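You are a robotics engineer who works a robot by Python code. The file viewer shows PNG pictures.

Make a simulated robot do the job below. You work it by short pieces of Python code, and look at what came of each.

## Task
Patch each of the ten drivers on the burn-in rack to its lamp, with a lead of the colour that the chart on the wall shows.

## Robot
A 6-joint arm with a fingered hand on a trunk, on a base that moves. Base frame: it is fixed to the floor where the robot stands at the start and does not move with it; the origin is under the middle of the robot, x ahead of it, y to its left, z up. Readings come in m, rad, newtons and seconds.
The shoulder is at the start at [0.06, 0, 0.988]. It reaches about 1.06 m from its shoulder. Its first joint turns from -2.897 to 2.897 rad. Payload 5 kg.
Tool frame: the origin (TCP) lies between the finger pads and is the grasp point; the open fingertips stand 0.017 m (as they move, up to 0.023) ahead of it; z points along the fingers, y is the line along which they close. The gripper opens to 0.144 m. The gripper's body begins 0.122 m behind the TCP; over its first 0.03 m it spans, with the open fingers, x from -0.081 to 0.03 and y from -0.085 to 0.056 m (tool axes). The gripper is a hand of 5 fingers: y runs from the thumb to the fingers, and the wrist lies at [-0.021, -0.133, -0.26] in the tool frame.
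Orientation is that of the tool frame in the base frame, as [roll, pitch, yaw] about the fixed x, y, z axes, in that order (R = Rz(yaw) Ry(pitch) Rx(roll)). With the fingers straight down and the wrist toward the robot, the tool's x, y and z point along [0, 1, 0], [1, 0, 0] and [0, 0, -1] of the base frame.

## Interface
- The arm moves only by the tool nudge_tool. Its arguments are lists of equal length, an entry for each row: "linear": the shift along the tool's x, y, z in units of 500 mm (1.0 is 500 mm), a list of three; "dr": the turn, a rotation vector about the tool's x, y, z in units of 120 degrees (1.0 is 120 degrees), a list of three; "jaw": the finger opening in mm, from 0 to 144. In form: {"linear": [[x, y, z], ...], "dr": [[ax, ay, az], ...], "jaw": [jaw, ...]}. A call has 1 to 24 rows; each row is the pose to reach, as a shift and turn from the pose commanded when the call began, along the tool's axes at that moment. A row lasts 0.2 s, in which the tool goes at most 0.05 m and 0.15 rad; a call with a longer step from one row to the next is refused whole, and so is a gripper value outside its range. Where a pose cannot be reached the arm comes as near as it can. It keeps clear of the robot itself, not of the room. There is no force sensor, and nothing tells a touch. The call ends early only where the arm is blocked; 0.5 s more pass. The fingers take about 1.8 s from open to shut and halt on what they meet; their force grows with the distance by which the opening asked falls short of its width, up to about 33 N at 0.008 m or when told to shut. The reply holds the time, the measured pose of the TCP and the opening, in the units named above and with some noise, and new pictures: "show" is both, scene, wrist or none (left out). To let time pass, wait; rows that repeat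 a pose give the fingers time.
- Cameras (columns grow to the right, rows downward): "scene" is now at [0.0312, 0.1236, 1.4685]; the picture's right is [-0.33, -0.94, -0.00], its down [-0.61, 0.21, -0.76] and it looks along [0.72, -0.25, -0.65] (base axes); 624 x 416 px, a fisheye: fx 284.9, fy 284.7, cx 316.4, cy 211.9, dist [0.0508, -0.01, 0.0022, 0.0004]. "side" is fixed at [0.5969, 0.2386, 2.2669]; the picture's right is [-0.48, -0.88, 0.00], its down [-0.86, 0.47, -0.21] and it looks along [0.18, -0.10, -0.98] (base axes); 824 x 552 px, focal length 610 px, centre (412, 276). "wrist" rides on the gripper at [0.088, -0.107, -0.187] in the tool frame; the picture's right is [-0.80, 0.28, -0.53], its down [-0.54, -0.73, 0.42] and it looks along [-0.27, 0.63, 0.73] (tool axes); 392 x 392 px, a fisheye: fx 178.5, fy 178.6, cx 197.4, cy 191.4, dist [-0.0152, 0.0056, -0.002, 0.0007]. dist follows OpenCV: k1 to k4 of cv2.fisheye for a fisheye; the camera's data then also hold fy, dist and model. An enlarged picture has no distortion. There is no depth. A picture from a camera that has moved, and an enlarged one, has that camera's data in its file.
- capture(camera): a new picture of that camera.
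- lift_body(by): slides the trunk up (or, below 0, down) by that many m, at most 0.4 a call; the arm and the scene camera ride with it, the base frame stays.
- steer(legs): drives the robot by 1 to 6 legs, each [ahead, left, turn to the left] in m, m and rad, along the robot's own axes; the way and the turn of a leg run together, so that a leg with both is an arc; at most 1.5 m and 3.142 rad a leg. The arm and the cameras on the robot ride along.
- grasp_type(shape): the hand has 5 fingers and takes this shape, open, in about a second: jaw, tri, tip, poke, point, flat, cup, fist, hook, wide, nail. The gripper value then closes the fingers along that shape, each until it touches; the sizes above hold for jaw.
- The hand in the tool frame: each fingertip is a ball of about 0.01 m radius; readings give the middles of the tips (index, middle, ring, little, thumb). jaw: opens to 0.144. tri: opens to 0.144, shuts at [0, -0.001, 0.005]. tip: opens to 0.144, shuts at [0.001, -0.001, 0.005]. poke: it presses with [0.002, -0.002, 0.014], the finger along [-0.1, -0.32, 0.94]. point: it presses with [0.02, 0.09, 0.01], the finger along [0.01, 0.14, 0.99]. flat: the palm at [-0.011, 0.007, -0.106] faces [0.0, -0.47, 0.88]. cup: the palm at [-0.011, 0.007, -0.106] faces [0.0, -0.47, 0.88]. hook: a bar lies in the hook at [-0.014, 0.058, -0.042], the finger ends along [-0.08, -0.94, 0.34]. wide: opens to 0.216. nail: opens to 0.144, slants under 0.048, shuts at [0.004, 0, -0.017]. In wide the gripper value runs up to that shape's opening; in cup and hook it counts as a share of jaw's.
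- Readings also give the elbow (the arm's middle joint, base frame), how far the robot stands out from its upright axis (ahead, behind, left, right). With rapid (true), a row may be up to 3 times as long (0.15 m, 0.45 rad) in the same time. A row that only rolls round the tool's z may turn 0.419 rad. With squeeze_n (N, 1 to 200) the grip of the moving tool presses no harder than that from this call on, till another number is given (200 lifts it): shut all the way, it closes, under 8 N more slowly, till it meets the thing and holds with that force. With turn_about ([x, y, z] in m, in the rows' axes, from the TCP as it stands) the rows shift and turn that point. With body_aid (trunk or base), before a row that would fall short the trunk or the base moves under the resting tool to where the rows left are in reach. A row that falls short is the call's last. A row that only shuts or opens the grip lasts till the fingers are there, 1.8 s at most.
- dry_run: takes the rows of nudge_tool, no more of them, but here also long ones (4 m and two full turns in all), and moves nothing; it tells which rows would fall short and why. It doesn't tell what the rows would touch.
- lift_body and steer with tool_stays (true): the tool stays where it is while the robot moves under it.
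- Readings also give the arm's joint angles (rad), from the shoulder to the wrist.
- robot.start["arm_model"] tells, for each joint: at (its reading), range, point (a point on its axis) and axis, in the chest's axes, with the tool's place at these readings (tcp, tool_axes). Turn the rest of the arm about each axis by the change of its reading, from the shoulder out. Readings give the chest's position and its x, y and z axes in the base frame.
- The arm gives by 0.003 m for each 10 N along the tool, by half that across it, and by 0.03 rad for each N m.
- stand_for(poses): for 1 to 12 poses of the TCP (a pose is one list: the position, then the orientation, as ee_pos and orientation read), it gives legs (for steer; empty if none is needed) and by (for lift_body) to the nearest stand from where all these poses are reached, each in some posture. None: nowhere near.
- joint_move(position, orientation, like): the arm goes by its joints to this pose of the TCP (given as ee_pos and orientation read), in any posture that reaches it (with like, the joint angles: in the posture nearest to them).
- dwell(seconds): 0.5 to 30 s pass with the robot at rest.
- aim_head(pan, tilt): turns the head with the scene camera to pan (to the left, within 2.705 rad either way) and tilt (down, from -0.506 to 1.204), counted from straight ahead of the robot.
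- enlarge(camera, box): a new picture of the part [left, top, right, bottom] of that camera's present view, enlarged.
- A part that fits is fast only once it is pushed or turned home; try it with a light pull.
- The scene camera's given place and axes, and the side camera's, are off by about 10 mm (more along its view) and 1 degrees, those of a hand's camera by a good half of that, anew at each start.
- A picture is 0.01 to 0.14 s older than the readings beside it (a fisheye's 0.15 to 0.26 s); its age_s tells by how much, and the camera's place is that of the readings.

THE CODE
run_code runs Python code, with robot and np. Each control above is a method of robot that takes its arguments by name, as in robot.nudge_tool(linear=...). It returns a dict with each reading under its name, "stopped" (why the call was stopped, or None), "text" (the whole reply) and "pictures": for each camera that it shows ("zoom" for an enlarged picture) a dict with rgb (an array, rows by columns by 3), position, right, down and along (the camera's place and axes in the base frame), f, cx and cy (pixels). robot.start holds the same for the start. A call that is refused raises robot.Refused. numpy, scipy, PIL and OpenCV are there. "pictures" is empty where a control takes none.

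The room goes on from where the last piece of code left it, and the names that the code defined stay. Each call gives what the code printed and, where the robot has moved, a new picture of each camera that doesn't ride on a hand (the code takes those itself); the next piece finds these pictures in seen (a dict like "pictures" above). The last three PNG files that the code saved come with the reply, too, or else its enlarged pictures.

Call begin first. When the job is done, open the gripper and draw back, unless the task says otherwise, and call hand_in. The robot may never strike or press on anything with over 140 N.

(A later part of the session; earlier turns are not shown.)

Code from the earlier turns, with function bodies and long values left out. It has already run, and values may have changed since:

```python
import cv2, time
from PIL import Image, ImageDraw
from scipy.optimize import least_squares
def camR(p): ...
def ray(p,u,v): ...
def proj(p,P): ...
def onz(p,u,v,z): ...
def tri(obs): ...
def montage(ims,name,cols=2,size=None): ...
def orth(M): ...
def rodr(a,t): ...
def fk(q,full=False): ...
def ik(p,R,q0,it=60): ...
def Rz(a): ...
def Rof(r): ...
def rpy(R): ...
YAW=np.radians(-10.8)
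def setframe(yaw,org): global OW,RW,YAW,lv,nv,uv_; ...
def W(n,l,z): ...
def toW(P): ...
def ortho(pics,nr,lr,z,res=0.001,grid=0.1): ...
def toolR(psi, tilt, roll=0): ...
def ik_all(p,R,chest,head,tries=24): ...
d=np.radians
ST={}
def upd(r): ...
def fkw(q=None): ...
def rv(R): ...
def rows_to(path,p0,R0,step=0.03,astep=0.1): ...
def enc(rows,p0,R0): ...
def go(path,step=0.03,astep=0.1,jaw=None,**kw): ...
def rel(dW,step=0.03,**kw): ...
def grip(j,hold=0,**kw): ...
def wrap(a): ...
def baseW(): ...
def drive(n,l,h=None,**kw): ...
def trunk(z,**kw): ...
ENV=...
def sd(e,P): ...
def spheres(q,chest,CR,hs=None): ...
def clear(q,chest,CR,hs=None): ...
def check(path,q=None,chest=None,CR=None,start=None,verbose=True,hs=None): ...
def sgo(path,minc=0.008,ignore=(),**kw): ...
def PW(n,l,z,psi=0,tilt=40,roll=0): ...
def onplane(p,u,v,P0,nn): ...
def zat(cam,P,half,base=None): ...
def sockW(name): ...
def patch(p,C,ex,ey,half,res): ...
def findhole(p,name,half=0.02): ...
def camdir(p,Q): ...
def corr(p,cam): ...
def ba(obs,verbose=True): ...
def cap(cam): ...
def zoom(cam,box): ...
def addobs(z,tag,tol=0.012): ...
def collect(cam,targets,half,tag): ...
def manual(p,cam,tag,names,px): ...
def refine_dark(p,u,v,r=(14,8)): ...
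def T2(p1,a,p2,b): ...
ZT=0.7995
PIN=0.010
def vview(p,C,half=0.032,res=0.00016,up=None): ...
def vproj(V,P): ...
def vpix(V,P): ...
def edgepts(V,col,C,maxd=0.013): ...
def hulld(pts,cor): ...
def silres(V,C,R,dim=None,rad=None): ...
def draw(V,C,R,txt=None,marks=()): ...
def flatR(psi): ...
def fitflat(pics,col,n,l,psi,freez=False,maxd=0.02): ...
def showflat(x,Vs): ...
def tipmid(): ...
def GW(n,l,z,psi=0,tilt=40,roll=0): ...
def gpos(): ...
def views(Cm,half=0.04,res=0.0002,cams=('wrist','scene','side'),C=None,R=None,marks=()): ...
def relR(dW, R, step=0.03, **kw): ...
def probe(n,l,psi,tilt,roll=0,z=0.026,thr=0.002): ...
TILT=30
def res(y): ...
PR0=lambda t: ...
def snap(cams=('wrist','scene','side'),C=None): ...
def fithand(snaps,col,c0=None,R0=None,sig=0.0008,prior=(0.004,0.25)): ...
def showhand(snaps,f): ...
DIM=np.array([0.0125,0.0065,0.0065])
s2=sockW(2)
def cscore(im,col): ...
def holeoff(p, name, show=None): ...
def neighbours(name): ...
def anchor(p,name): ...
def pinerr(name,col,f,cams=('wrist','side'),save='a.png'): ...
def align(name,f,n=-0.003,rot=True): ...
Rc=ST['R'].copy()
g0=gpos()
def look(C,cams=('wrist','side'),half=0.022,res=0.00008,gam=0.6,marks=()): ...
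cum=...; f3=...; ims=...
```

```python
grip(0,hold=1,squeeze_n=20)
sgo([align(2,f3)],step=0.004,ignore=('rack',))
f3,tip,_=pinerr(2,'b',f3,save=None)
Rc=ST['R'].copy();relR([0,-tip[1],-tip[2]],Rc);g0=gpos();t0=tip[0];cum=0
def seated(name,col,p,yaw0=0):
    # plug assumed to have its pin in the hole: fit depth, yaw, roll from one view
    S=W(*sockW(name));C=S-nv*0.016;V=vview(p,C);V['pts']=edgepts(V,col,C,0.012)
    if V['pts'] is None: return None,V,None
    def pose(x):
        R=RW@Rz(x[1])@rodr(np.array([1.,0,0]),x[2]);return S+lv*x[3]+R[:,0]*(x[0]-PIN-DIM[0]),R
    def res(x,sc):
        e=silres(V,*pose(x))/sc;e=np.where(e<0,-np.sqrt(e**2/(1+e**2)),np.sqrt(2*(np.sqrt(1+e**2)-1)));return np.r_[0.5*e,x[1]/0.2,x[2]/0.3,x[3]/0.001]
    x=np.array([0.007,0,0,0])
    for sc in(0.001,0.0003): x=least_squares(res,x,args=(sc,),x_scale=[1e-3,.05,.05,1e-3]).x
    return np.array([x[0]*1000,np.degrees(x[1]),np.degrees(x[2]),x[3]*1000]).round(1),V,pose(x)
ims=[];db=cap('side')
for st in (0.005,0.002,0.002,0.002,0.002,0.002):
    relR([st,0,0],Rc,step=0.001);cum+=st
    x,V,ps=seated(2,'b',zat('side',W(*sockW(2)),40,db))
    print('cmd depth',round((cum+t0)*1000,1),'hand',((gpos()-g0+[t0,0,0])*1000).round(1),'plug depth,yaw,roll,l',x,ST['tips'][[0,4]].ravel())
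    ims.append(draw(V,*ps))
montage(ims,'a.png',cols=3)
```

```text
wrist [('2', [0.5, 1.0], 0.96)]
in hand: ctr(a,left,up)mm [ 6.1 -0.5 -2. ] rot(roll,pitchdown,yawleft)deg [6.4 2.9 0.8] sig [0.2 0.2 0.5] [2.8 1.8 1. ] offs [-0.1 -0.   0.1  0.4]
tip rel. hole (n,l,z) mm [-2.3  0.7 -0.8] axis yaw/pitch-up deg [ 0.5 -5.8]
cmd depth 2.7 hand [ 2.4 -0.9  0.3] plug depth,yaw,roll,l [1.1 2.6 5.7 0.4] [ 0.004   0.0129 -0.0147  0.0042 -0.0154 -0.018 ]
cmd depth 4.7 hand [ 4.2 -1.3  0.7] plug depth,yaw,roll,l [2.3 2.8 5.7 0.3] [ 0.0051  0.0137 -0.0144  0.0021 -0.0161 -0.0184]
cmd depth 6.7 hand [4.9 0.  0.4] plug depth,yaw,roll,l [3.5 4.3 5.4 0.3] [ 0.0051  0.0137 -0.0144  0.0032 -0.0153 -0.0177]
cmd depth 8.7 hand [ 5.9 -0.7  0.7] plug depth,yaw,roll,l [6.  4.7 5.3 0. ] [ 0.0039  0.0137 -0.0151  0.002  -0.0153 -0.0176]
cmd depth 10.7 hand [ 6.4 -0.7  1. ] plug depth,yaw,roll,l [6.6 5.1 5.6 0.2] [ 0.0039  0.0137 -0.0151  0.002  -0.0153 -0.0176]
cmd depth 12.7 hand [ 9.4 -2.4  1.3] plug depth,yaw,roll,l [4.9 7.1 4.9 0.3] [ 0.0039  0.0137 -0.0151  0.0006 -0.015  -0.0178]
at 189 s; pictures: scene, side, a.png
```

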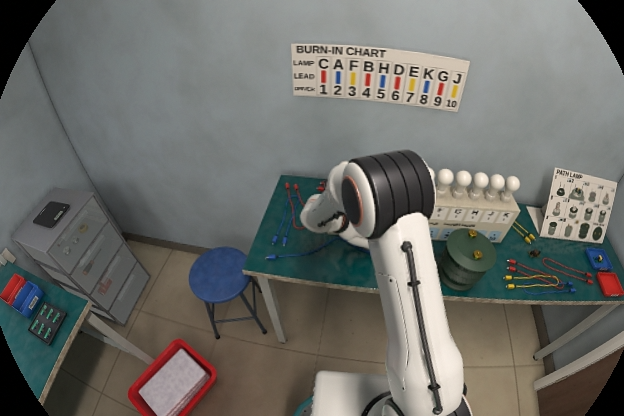

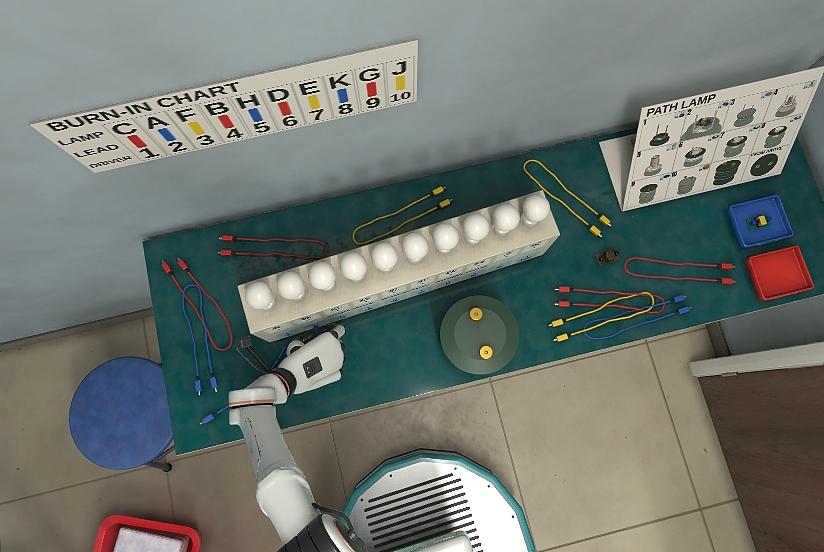

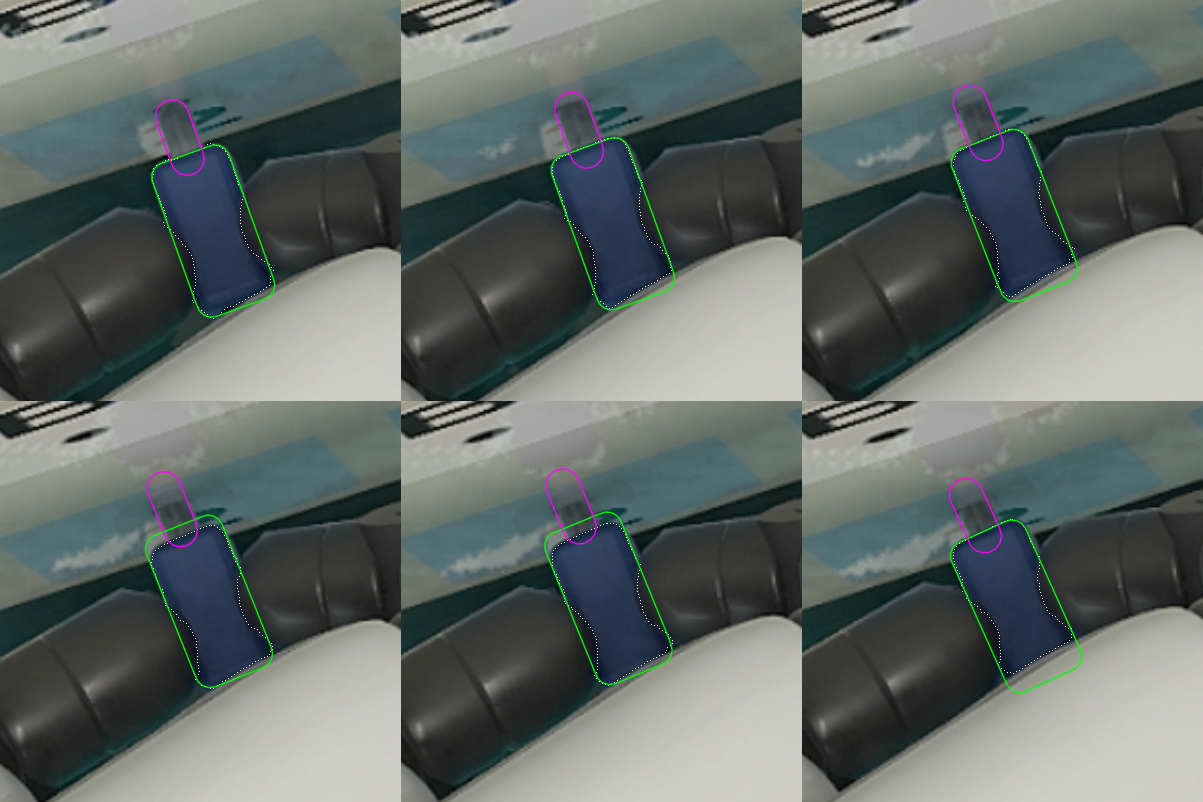

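```python
def seated(name,col,p,pitch=0):
    S=W(*sockW(name));C=S-nv*0.016;V=vview(p,C);V['pts']=edgepts(V,col,C,0.012)
    if V['pts'] is None: return None,V,(None,None)
    def pose(x):
        R=RW@Rz(x[1])@rodr(np.array([1.,0,0]),x[2]);return S+lv*x[3]+R[:,0]*(x[0]-PIN-DIM[0]),R
    # start with the front face on the foremost coloured pixels
    e=vproj(V,C+nv*0.001)/0.001;front=(V['pts']@e/(e@e)).max()-0.016
    def res(x,sc):
        e=silres(V,*pose(x))/sc;e=np.where(e<0,-np.sqrt(e**2/(1+e**2)),np.sqrt(2*(np.sqrt(1+e**2)-1)));return np.r_[0.5*e,x[1]/0.2,x[2]/0.3,x[3]/0.001]
    x=np.array([front+PIN-0.001,0,0,0])
    for sc in(0.0005,0.0003): x=least_squares(res,x,args=(sc,),x_scale=[1e-3,.05,.05,1e-3]).x
    return np.array([x[0]*1000,np.degrees(x[1]),np.degrees(x[2]),x[3]*1000]).round(1),V,pose(x)
ims=[]
def stat(name,col):
    x,V,ps=seated(name,col,zat('side',W(*sockW(name)),40,db))
    print('hand',((gpos()-g0+[t0,0,0])*1000).round(1),'plug depth,yaw,roll,l',x,(ST['tips'][[0,4]].ravel()*1000).round(1))
    ims.append(draw(V,*ps))
for st in ([0,0.002,0],[0,0.002,0],[0,0,0.002],[0,0,-0.004],[0,0,0.002]):
    relR(st,Rc,step=0.001);stat(2,'b')
upd(robot.dwell(seconds=2));stat(2,'b')
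montage(ims,'a.png',cols=3)
```

```text
hand [8.1 0.4 0.9] plug depth,yaw,roll,l [5.9 3.2 4.4 0.6] [  3.9  13.7 -15.1   2.3 -15.  -17.8]
hand [ 9.2  1.8 -0.5] plug depth,yaw,roll,l [6.1 0.2 6.1 0.8] [  3.9  13.7 -15.1   2.5 -14.6 -18.2]
hand [ 9.1  2.  -0.1] plug depth,yaw,roll,l [ 6.3 -0.1  5.1  0.9] [  3.9  13.7 -15.1   2.5 -14.6 -18.2]
hand [ 9.   2.6 -1. ] plug depth,yaw,roll,l [ 6.1 -3.6 -0.1 -0.1] [  3.9  13.7 -15.1   2.5 -14.6 -18.2]
hand [7.6 1.  0.3] plug depth,yaw,roll,l [ 6.4 -1.2  5.7  0.9] [  3.9  13.7 -15.1   2.5 -14.6 -18.2]
hand [7.7 1.1 0.3] plug depth,yaw,roll,l [ 6.5 -1.   3.6  1.1] [  3.9  13.7 -15.1   2.5 -14.6 -18.2]
at 195 s; pictures: scene, side, a.png
```

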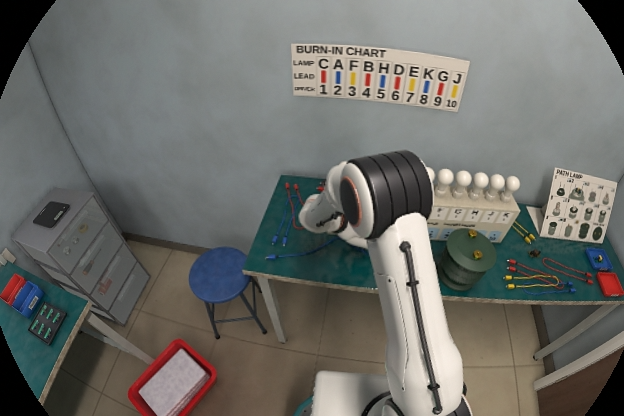

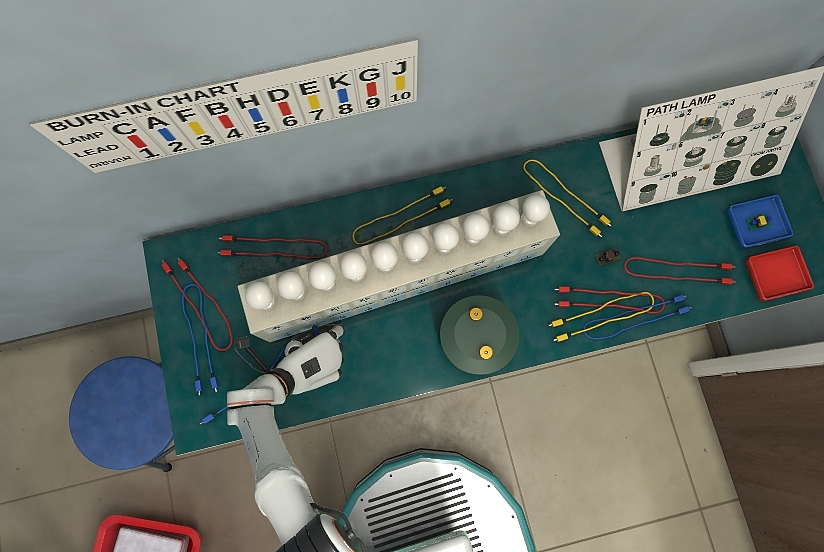

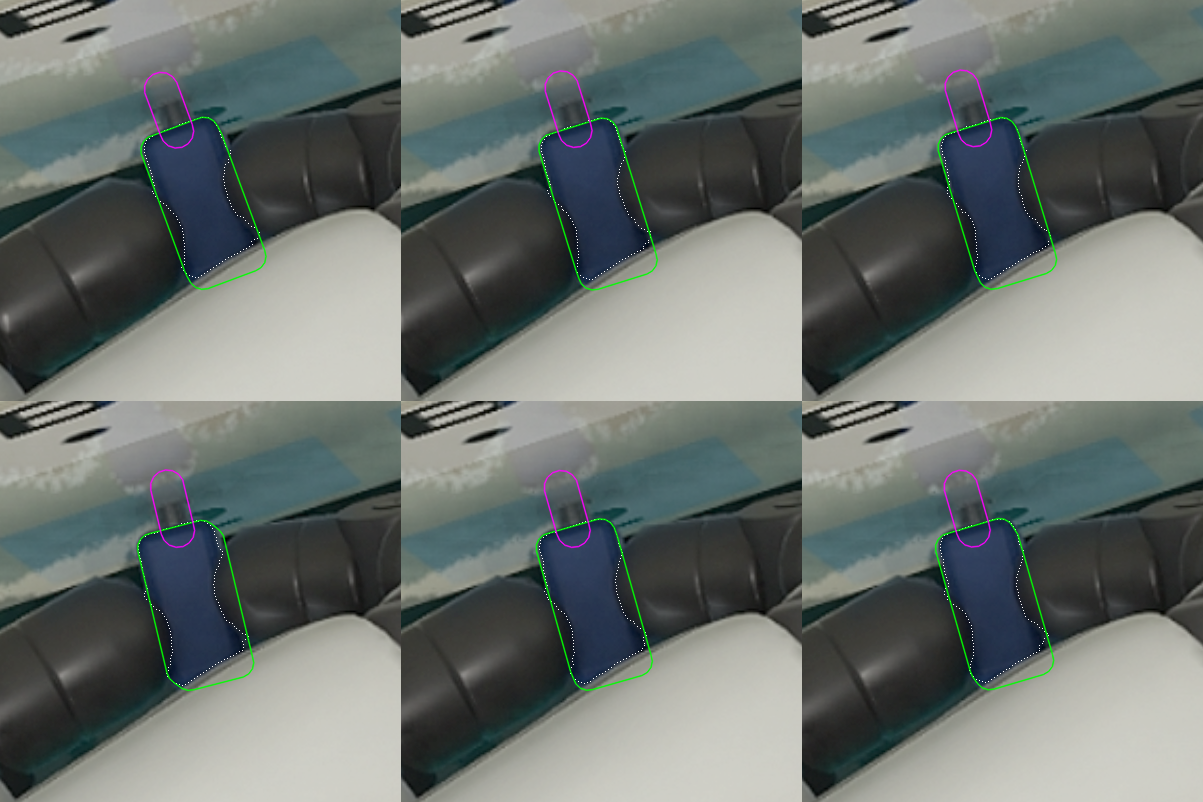

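```python
ims=[]
grip(0,hold=1,squeeze_n=33);stat(2,'b')
for st in ([0.0015,0,0],[0.0015,0.0005,0],[0.0015,0.0005,0]):
    relR(st,Rc,step=0.001);stat(2,'b')
l_=look(W(*sockW(2))-0.01*nv,res=0.00011)
montage(ims+l_,'a.png',cols=3);print(ST['r']['text'])
```

```text
hand [10.   1.   2.7] plug depth,yaw,roll,l [ 6.9 -0.5  6.1  0.9] [  4.5  14.  -15.2   2.5 -14.6 -18.2]
hand [10.8  0.9  0.8] plug depth,yaw,roll,l [ 7.5 -0.8  6.3  0.7] [  4.7  13.4 -15.3   2.5 -14.6 -18.2]
hand [12.4  2.   0.2] plug depth,yaw,roll,l [ 9.2 -0.6  4.7  0.9] [  4.7  13.4 -15.3   2.5 -14.6 -18.2]
hand [13.3  1.9  0.1] plug depth,yaw,roll,l [ 9.8 -1.2  6.3  0.6] [  4.7  13.4 -15.3   2.5 -14.6 -18.2]
t: 197.9
ee_pos: [0.8531, 0.35, 0.8371]
orientation: [3.133, -0.472, -0.186]
finger_gap: 0.0058
shape: nail
fingertips: [[0.0047, 0.0134, -0.0153], [-0.0124, -0.0027, -0.0825], [-0.0358, -0.0063, -0.093], [-0.0532, -0.0084, -0.1006], [0.0025, -0.0146, -0.0182]]
joint angles: [-0.421, 0.721, 0.0, 1.766, 2.33, -1.065, 0.117]
elbow: [0.4699, 0.4432, 1.3577]
joints allow a turn about the tool's z of: [0.524, -4.887]
trunk travel left (down, up): [-0.53, 0.06]
robot x, y, heading: [0.1513, 0.3986, -0.194]
stands out: [0.707, 0.319, 0.319, 0.319]
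chest position: [0.1552, 0.3987, 1.1221]
chest axes: [[0.9812, -0.1928, -0.0004], [0.1928, 0.9812, -0.0007], [0.0006, 0.0006, 1.0]]
head pan, tilt: [0.101, 0.799]
at 198 s; pictures: scene, side, a.png
```

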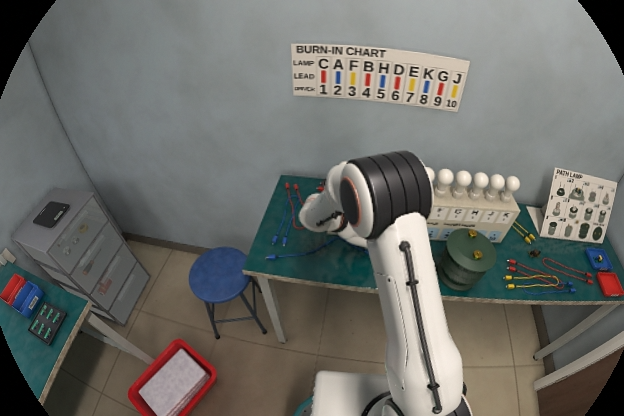

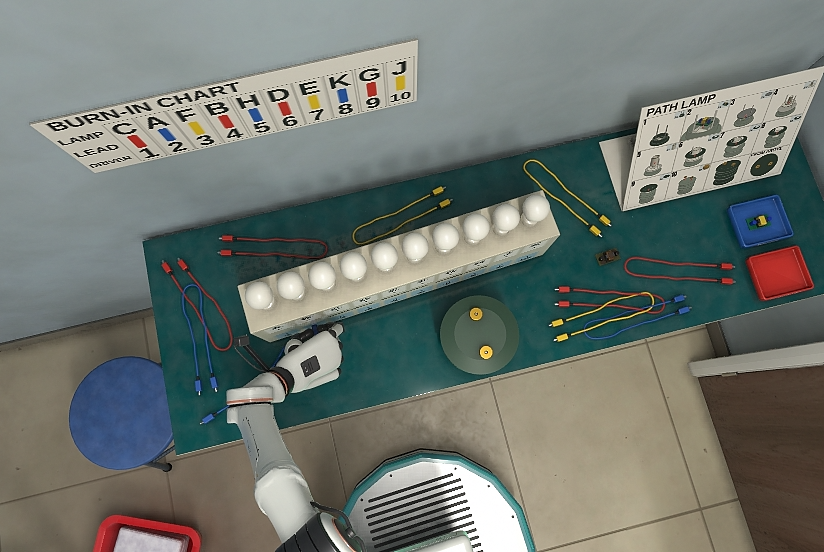

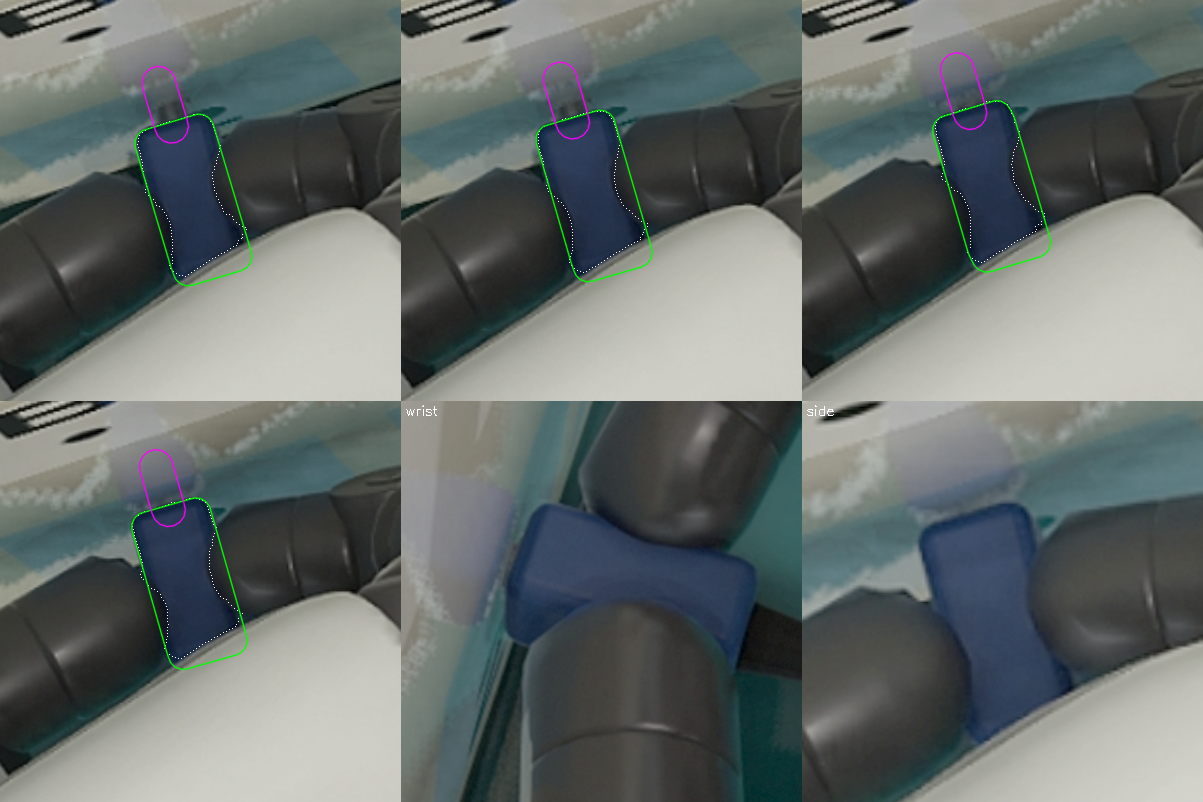

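```python
ims=[]
for st in ([0.0015,0,0],[0.0015,0,0]):
    relR(st,Rc,step=0.001);stat(2,'b')
relR([-0.0065,-0.001,0],Rc,step=0.002);stat(2,'b')
relR([-0.0015,0,0],Rc,step=0.002);stat(2,'b')
relR([0.001,0,0],Rc)
grip(24,hold=1);stat(2,'b')
relR([-0.02,0,0.03],Rc,step=0.01)
sgo([GW(-0.12,0.235,0.95,0,TILT)]);stat(2,'b')
montage(ims,'a.png',cols=3)
```

```text
hand [13.8  1.6 -0.1] plug depth,yaw,roll,l [10.1 -0.3  5.9  0.2] [  4.7  13.4 -15.3   2.5 -14.6 -18.2]
hand [13.5  0.7  0.2] plug depth,yaw,roll,l [10.2 -0.2  5.6  0.2] [  4.7  13.4 -15.3   2.5 -14.6 -18.2]
hand [13.   2.   0.7] plug depth,yaw,roll,l [10.2  0.1  3.4  0.1] [  4.7  13.4 -15.3   2.5 -14.6 -18.2]
hand [12.5  2.   0.9] plug depth,yaw,roll,l [10.1 -0.1  4.8  0.2] [  5.2  12.7 -15.    2.5 -14.6 -18.2]
hand [13.2  2.8  0.4] plug depth,yaw,roll,l [ 9.9 -1.5  6.4  0.3] [  4.3  22.7 -15.6   3.2 -24.6 -17.8]
hand [-91.9  -0.2  96.1] plug depth,yaw,roll,l [ 9.8 -1.4  5.3  0.5] [  4.3  22.7 -15.6   3.2 -24.6 -17.8]
at 205 s; pictures: scene, side, a.png
```

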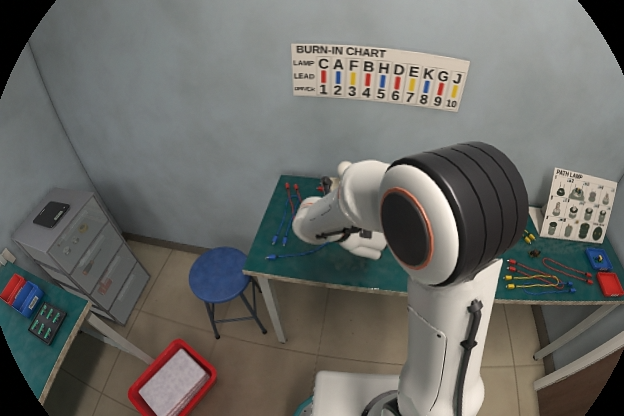

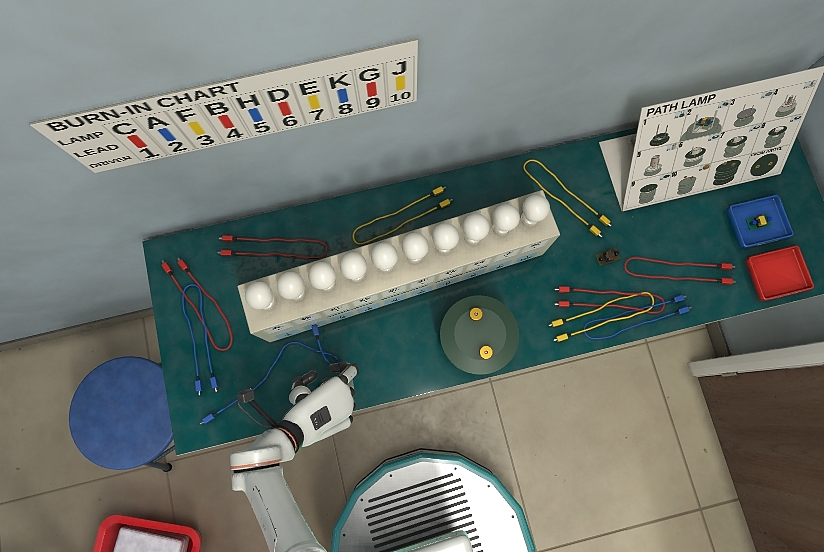

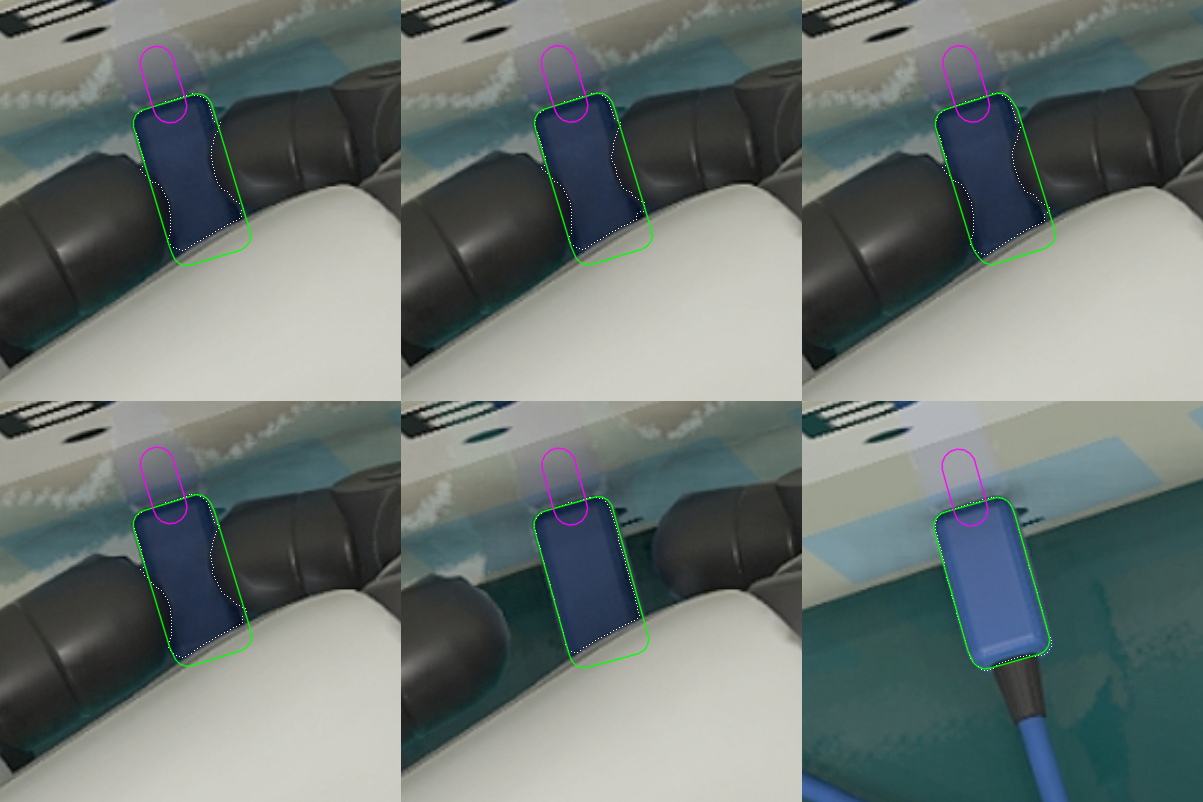

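```python
def omap(nr=(-0.28,0.36),lr=(-0.85,0.66),res=0.001,z=None,name='m.png',save=True):
    z=ZT+0.004 if z is None else z
    db=cap('side');pics=[db];span=lr[1]-lr[0];k=int(np.ceil(span/(res*620)));kn=int(np.ceil((nr[1]-nr[0])/(res*420)))
    for i in range(k):
      for j in range(kn):
        l0,l1=lr[0]+span*i/k,lr[0]+span*(i+1)/k;n0,n1=nr[0]+(nr[1]-nr[0])*j/kn,nr[0]+(nr[1]-nr[0])*(j+1)/kn
        uv=proj(db,np.array([W(n,l,z) for n in(n0,n1) for l in(l0,l1)]))
        lo=np.maximum(uv.min(0)-3,0);hi=np.minimum(uv.max(0)+3,[824,552])
        if (hi-lo).min()>20: pics.append(zoom('side',[*np.floor(lo),*np.ceil(hi)]))
    o=ortho(pics,nr,lr,z,res)
    if save: Image.fromarray(o).save(name)
    return o
sgo([GW(-0.25,0.45,1.05,20,TILT),GW(-0.3,0.62,1.1,20,TILT)])
upd(robot.aim_head(pan=-0.1,tilt=0.85))
o=omap(lr=(-0.3,0.66))
s1=zat('scene',W(-0.05,0.2,0.88),75);s2=zat('scene',W(-0.13,-0.11,0.92),50)
montage([s1['rgb'],s2['rgb']],'a.png')
```

```text
ik False jump 0.09 lim [1.57 1.57 0.37 0.   1.04 2.7 ] j6 -1.11 {}
Traceback (most recent call last):
  File "code41", line 14, in <module>
    sgo([GW(-0.25,0.45,1.05,20,TILT),GW(-0.3,0.62,1.1,20,TILT)])
    ~~~^^^^^^^^^^^^^^^^^^^^^^^^^^^^^^^^^^^^^^^^^^^^^^^^^^^^^^^^^
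  File "code13", line 48, in sgo
    check(path);raise RuntimeError('unsafe path %s'%bad)
                ^^^^^^^^^^^^^^^^^^^^^^^^^^^^^^^^^^^^^^^^
RuntimeError: unsafe path {}
at 205 s; pictures: none, as the robot has not moved
```

```python
sgo([GW(-0.2,0.4,0.97,60,40),GW(-0.3,0.62,1.0,100,45)])
upd(robot.aim_head(pan=-0.1,tilt=0.85))
o=omap(lr=(-0.3,0.66))
s1=zat('scene',W(-0.05,0.2,0.88),75);s2=zat('scene',W(-0.13,-0.11,0.92),50)
montage([s1['rgb'],s2['rgb']],'a.png')
```

```text
ik False jump 0.21 lim [2.05 1.47 0.   0.49 1.75 1.64] j6 -0.42 {}
Traceback (most recent call last):
  File "code42", line 2, in <module>
    sgo([GW(-0.2,0.4,0.97,60,40),GW(-0.3,0.62,1.0,100,45)])
    ~~~^^^^^^^^^^^^^^^^^^^^^^^^^^^^^^^^^^^^^^^^^^^^^^^^^^^^
  File "code13", line 48, in sgo
    check(path);raise RuntimeError('unsafe path %s'%bad)
                ^^^^^^^^^^^^^^^^^^^^^^^^^^^^^^^^^^^^^^^^
RuntimeError: unsafe path {}
at 205 s; pictures: none, as the robot has not moved
```

```python
def ikB(p,R,chest=None,CR=None,near=None):
    chest=ST['chest'] if chest is None else chest;CR=ST['CR'] if CR is None else CR;near=ST['q'] if near is None else near
    pc=CR.T@(p-chest);RR=CR.T@R;sol=[]
    seeds=[near]+[np.array([-np.arctan2(pc[1],pc[0]-0.06),0.6,0,1.8,j5,-1.0,j7]) for j5,j7 in((2,0.3),(1,1),(-0.5,1.2),(-1.6,1.5),(2.3,-0.8),(-1.8,0.5))]
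    for q0 in seeds:
        q,ok=ik(pc,RR,q0,40)
        if ok and q[5]<-0.05:
            sol.append(q)
            if q0 is near and np.abs(q-near).max()<2: break
    return min(sol,key=lambda q:np.abs(q-near).sum()) if sol else None
def jpath(qs,q0=None,chest=None,CR=None):
    chest=ST['chest'] if chest is None else chest;CR=ST['CR'] if CR is None else CR;q=ST['q'] if q0 is None else q0
    path=[];worst={}
    for q1 in qs:
        n=int(np.ceil(np.abs(q1-q).max()/0.08))+1
        for k in range(1,n+1):
            qq=q+(q1-q)*k/n;p,R=fk(qq);path.append((chest+CR@p,CR@R))
            for nme,v in clear(qq,chest,CR).items():
                if nme not in worst or v[0]<worst[nme][0]: worst[nme]=v
        q=q1
    return path,worst
def jgo(targets,minc=0.02,ignore=(),step=0.04,**kw):
    if not isinstance(targets,list): targets=[targets]
    qs=[];q=ST['q']
    for t in targets:
        q=np.array(t,float) if not isinstance(t,tuple) else ikB(*t,near=q)
        if q is None: raise RuntimeError('no ik')
        qs.append(q)
    path,worst=jpath(qs);now=clear(ST['q'],ST['chest'],ST['CR'])
    bad={k:v for k,v in worst.items() if v[0]<min(minc,now[k][0]-0.002) and k not in ignore}
    if bad: raise RuntimeError('unsafe jpath %s'%bad)
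    if isinstance(targets[-1],tuple): path[-1]=targets[-1]
    if not go(path,step=step,astep=0.13,**kw): raise RuntimeError('move fell short')
    if np.abs(ST['q']-qs[-1]).max()>0.25: print('posture differs',ST['q'],qs[-1])
QP=np.array([0.95,0.1,0,1.9,1.2,-0.9,0.3])
print(toW(fkw(QP)[0]),clear(QP,ST['chest'],ST['CR']))
jgo([GW(-0.2,0.2,1.12,20,TILT),QP])
upd(robot.aim_head(pan=-0.1,tilt=0.85))
o=omap(lr=(-0.3,0.66))
s1=zat('scene',W(-0.05,0.2,0.88),75);s2=zat('scene',W(-0.13,-0.11,0.92),50)
montage([s1['rgb'],s2['rgb']],'a.png')
```

```text
[-0.3315 -0.5106  1.3386] {'table': (0.452, 'upper'), 'rack': (0.461, 'h6'), 'bulbs': (0.411, 'h6'), 'wall': (0.547, 'h25'), 'board': (0.419, 'h5'), 'lamp': (0.336, 'fore'), 'pcb': (0.545, 'h5'), 'trays': (0.602, 'h4'), 'door': (0.482, 'h0')}
at 218 s; pictures: scene, side, m.png, a.png
```

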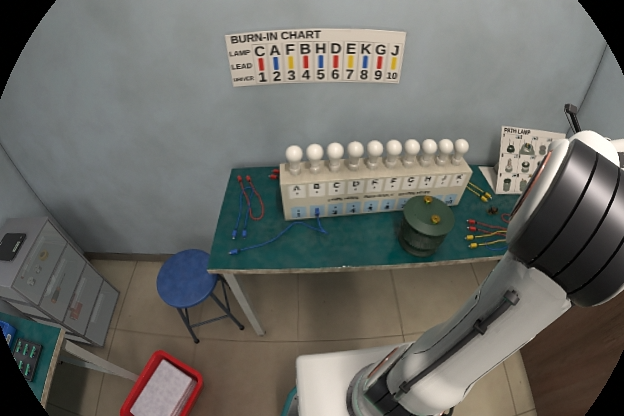

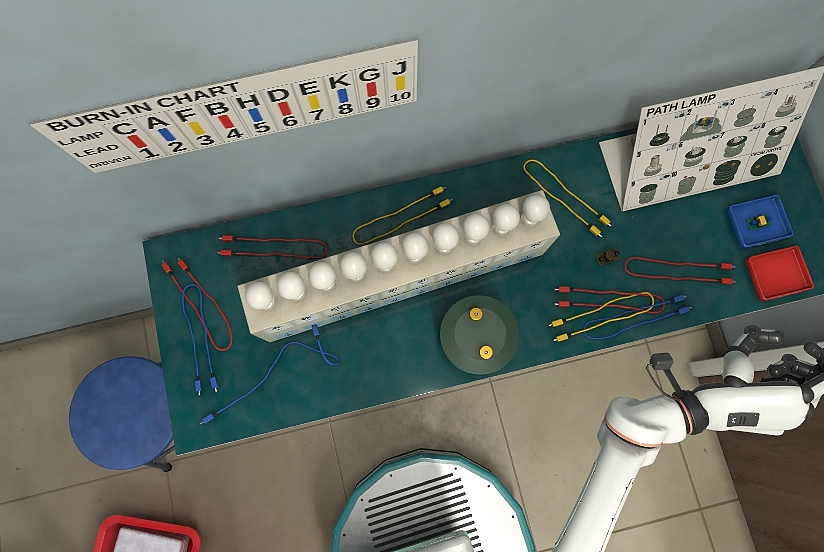

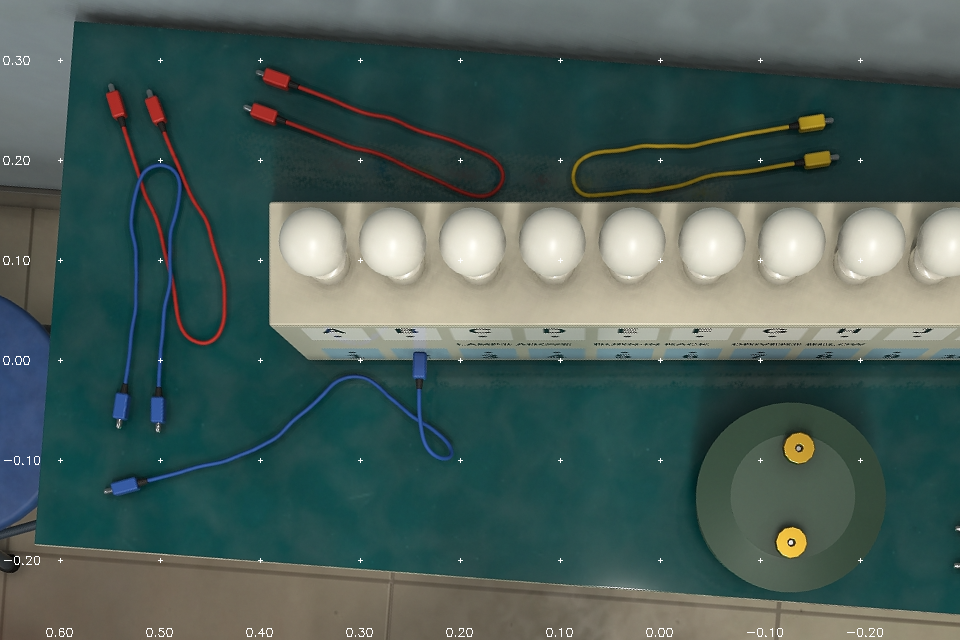

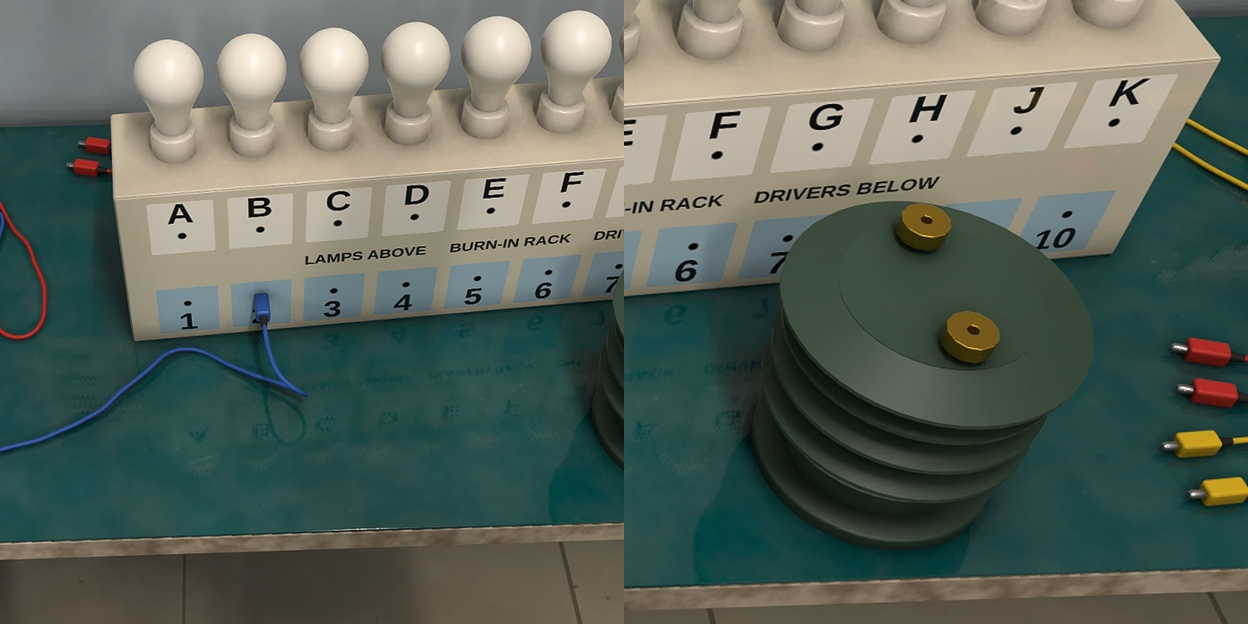

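```python
dl=zat('side',W(-0.135,-0.125,0.95),60)
def blobs(p,col,amin=150):
    m=cscore(p['rgb'],col).astype(np.uint8);n,lab,st,cen=cv2.connectedComponentsWithStats(m);return [(cen[i]+.5,st[i][4]) for i in range(1,n) if st[i][4]>amin]
print(blobs(dl,'y'))
Image.fromarray(dl['rgb']).save('a.png')
db2=zat('side',W(0.06,0.235,1.07),46);Image.fromarray(db2['rgb']).save('b.png')
```

```text
[(array([373.0553, 215.5577]), np.int32(2739)), (array([806.037, 239.108]), np.int32(324)), (array([747.5689, 256.8172]), np.int32(1365)), (array([769.8835, 324.3159]), np.int32(1369)), (array([419.3709, 391.7592]), np.int32(2836))]
at 218 s; pictures: a.png, b.png
```

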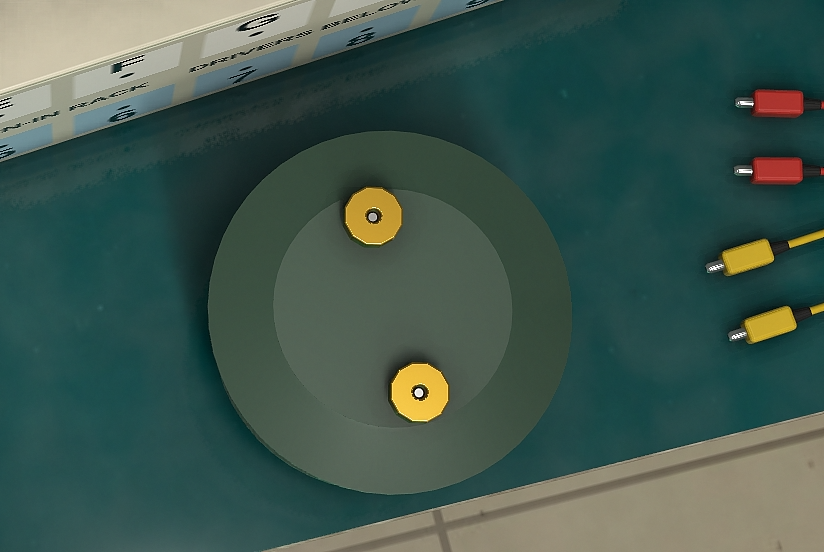

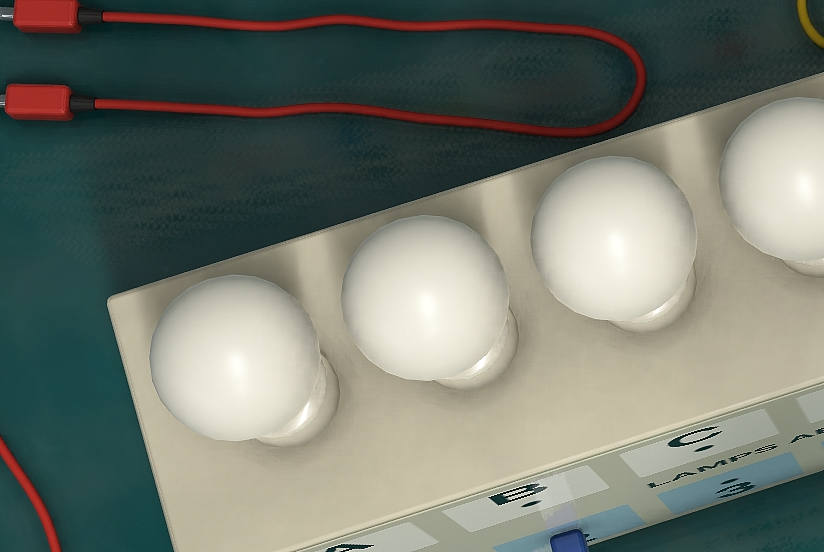

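```python
k1=T2(s2,(926-624,219),dl,(373,216));k2=T2(s2,(973-624,330),dl,(419.3,392));print(k1,k2)
print('bulb',T2(s1,(251.5,66),db2,(426,298)),83/db2['f']*1.21)
print('rack back top',T2(s1,(111,115),db2,(107,298)))
def circ(p,pts,z):
    Q=np.array([toW(onz(p,*u,z))[:2] for u in pts]);s=least_squares(lambda x:np.linalg.norm(Q-x[:2],axis=1)-x[2],[*Q.mean(0),0.08]);return s.x,np.abs(s.fun).max()
for z in (0.94,0.945,0.95,0.955):
    print(z,circ(dl,[(208,312),(390,131),(571,312),(392,494),(518,184),(518,441)],z),circ(s2,[(780-624,287),(1093-624,345),(905-624,201),(985-624,427),(850-624,385)],z))
print('base',circ(s2,[(753-624,440),(790-624,505),(900-624,548),(975-624,520)],ZT+0.004))
LAMP0=dict(c=(k1[0][:2]+k2[0][:2])/2,ang=np.degrees(np.arctan2(*(k1[0]-k2[0])[[1,0]])));print(LAMP0)
db=cap('side')
for nm,uv in dict(FL=(177,455),F2=(600,347),BL=(143,240),BR=(636,127),boardL=(598,141),boardF=(622,210)).items(): print(nm,toW(onz(db,*uv,ZT)))
```

```text
(array([-0.1057, -0.1138,  0.9707]), 0.72) (array([-0.1892, -0.1072,  0.9699]), 0.91)
bulb (array([0.0542, 0.2343, 1.0603]), 0.17) 0.02743239552034963
rack back top (array([0.1096, 0.3527, 0.9797]), 0.55)
0.94 (array([-0.1465, -0.1108,  0.0859]), np.float64(0.0007234168150856563)) (array([-0.1457, -0.1128,  0.086 ]), np.float64(0.0011693577718343284))
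0.945 (array([-0.1469, -0.1101,  0.0855]), np.float64(0.0007206826260224841)) (array([-0.1498, -0.1096,  0.0853]), np.float64(0.001160431482701535))
0.95 (array([-0.1473, -0.1094,  0.0852]), np.float64(0.0007179484368272787)) (array([-0.1539, -0.1064,  0.0847]), np.float64(0.001151505192557467))
0.955 (array([-0.1476, -0.1087,  0.0849]), np.float64(0.0007152142479096152)) (array([-0.158 , -0.1033,  0.084 ]), np.float64(0.001142578903204211))
base (array([-0.147 , -0.1123,  0.0741]), np.float64(2.0832681667401487e-05))
{'c': array([-0.1475, -0.1105]), 'ang': np.float64(-4.530159371173733)}
FL [-0.1828  0.6253  0.7995]
F2 [-0.2546 -0.3949  0.7995]
BL [0.344  0.5851 0.7995]
BR [ 0.2453 -0.6947  0.7995]
boardL [ 0.2396 -0.5867  0.7995]
boardF [ 0.0478 -0.5751  0.7995]
at 218 s; pictures: none, as the robot has not moved
```

```python
ENV.update(rack=('box',[0,-0.345,0.7],[0.11,0.354,0.981]),bulbs=('box',[0.026,-0.322,0.9],[0.083,0.33,1.089]),lamp=('cyl',-0.1475,-0.1105,0.087,0.972),board=('box',[0.03,-1.0,0.7],[0.3,-0.565,1.10]),pcb=('box',[-0.072,-0.52,0.7],[-0.036,-0.46,0.825]),trays=('box',[-0.29,-0.99,0.7],[-0.02,-0.80,0.83]))
_sd=sd
def sd(e,P):
    if e[0]=='tab':
        q=np.stack([-0.2268+0.0704*P[:,1]-P[:,0],P[:,1]-0.625,P[:,2]-ZT],1);return np.linalg.norm(np.maximum(q,0),axis=1)+np.minimum(q.max(1),0)
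    if e[0]=='wall': return 0.299+0.077*P[:,1]-P[:,0]
    return _sd(e,P)
def locate(col,n,l,psi,show=None):
    z=zat('side',W(n,l,ZT),46);x,V=fitflat([z],col,n,l,psi)
    if show is not None: show+=showflat(x,V)
    return x
def standq(pose,n,l,cz=1.12,h=0,near=None):
    ch=W(n,l,cz);CR=Rz(YAW+d(h));q=ikB(*pose,ch,CR,near=np.array([0,0.6,0,1.8,1.0,-1,0.5]) if near is None else near)
    if q is None: return None
    return q,{k:v for k,v in clear(q,ch,CR).items() if v[0]<0.05 and k!='table'}
ims=[]
ya=locate('y',0.02,-0.48,-155,ims);yb=locate('y',0.037,-0.515,-155,ims);print(ya,yb)
montage(ims,'a.png')
for t in (0,10,20,28):
    for bl in (-0.2,-0.4):
        print(t,bl,standq(GW(*ya[:2],ZT+0.011,ya[3]+180,t),-0.7,bl))
```

```text
[   0.0171   -0.4882    0.806  -151.6893    0.068 ] [   0.0345   -0.5208    0.806  -151.5991    0.1094]
0 -0.2 (array([ 0.3102,  0.8466,  0.    ,  1.5384,  2.228 , -0.5775, -1.3345]), {'rack': (-0.015, 'h25'), 'bulbs': (-0.008, 'h25'), 'board': (0.015, 'h11'), 'pcb': (0.025, 'h5')})
0 -0.4 (array([-0.0289,  0.7868,  0.    ,  1.6541,  2.294 , -0.7772, -0.9907]), {'rack': (-0.015, 'h25'), 'bulbs': (-0.008, 'h25'), 'board': (0.015, 'h11'), 'pcb': (0.025, 'h5')})
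10 -0.2 (array([ 0.3629,  0.8034,  0.    ,  1.6494,  1.9261, -0.3517, -1.0811]), {'rack': (0.001, 'h25'), 'bulbs': (0.011, 'h25'), 'board': (0.014, 'h2'), 'pcb': (0.017, 'h13')})
10 -0.4 (array([ 0.0061,  0.7318,  0.    ,  1.7907,  1.9774, -0.5766, -0.7075]), {'rack': (0.001, 'h25'), 'bulbs': (0.011, 'h25'), 'board': (0.014, 'h2'), 'pcb': (0.017, 'h13')})
20 -0.2 (array([ 0.4179,  0.7863,  0.    ,  1.7379,  1.0884, -0.2052, -0.2585]), {'rack': (0.02, 'h25'), 'bulbs': (0.042, 'h25'), 'board': (0.01, 'h2'), 'pcb': (0.01, 'h13')})
20 -0.4 (array([ 0.0443,  0.7047,  0.    ,  1.9048,  1.4596, -0.459 , -0.1846]), {'rack': (0.02, 'h25'), 'bulbs': (0.042, 'h25'), 'board': (0.01, 'h2'), 'pcb': (0.01, 'h13')})
28 -0.2 (array([ 0.4619,  0.7921,  0.    ,  1.7912,  0.2457, -0.2685,  0.6582]), {'rack': (0.043, 'h25'), 'board': (0.007, 'h2'), 'pcb': (0.006, 'h13')})
28 -0.4 (array([ 0.0761,  0.705 ,  0.    ,  1.9783,  0.98  , -0.4783,  0.3533]), {'rack': (0.043, 'h25'), 'board': (0.007, 'h2'), 'pcb': (0.006, 'h13')})
at 218 s; pictures: a.png
```

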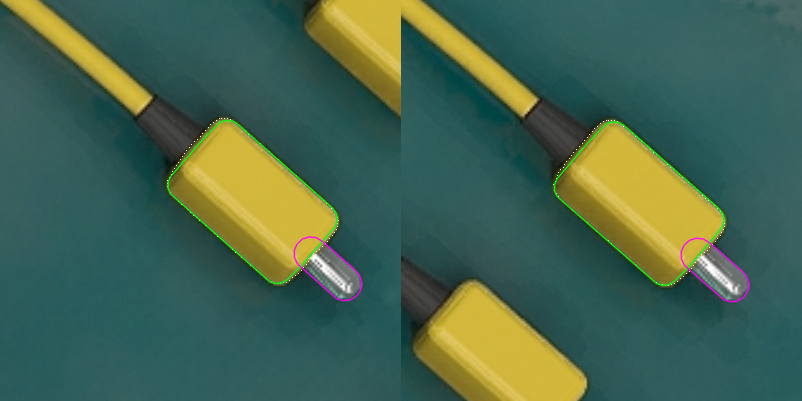

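```python
QC=np.array([0.0,-0.1,0,2.0,1.5,-0.9,0.0]);print(toW(fkw(QC)[0]),fkw(QC)[1]@[0,0,1]@RW,clear(QC,ST['chest'],ST['CR']))
jgo([QC])
def sdrive(n,l,h=0,minc=0.03,**kw):
    b=baseW();c0=toW(ST['chest'])
    assert n<=-0.2268+0.0704*l-0.36 and -0.62<=l<=0.62, 'base too near'
    for k in np.linspace(0,1,12)[1:]:
        ch=W(*(c0+k*np.array([n-b[0],l-b[1],0])))
        bad={a:v for a,v in clear(ST['q'],ch,ST['CR']).items() if v[0]<minc}
        if bad: raise RuntimeError('unsafe drive %s'%bad)
    return drive(n,l,h,**kw)
print(sdrive(-0.70,-0.45))
psi=ya[3]+180
jgo([GW(-0.06,-0.48,1.12,psi,25)])
sgo([GW(-0.01,-0.49,0.9,psi,25)])
upd(robot.aim_head(pan=0.0,tilt=0.8))
Image.fromarray(cap('wrist')['rgb']).resize((700,700),Image.LANCZOS).save('w.png')
```

```text
[ 0.004  -0.0062  1.3565] [ 0.8945 -0.1895 -0.4049] {'table': (0.463, 'upper'), 'rack': (0.36, 'h16'), 'bulbs': (0.258, 'h5'), 'wall': (0.295, 'h0'), 'board': (0.583, 'h16'), 'lamp': (0.359, 'h16'), 'pcb': (0.658, 'h16'), 'trays': (0.907, 'h17'), 'door': (0.941, 'h17')}
[-0.6981 -0.4486 -0.165 ]
at 235 s; pictures: scene, side, w.png
```

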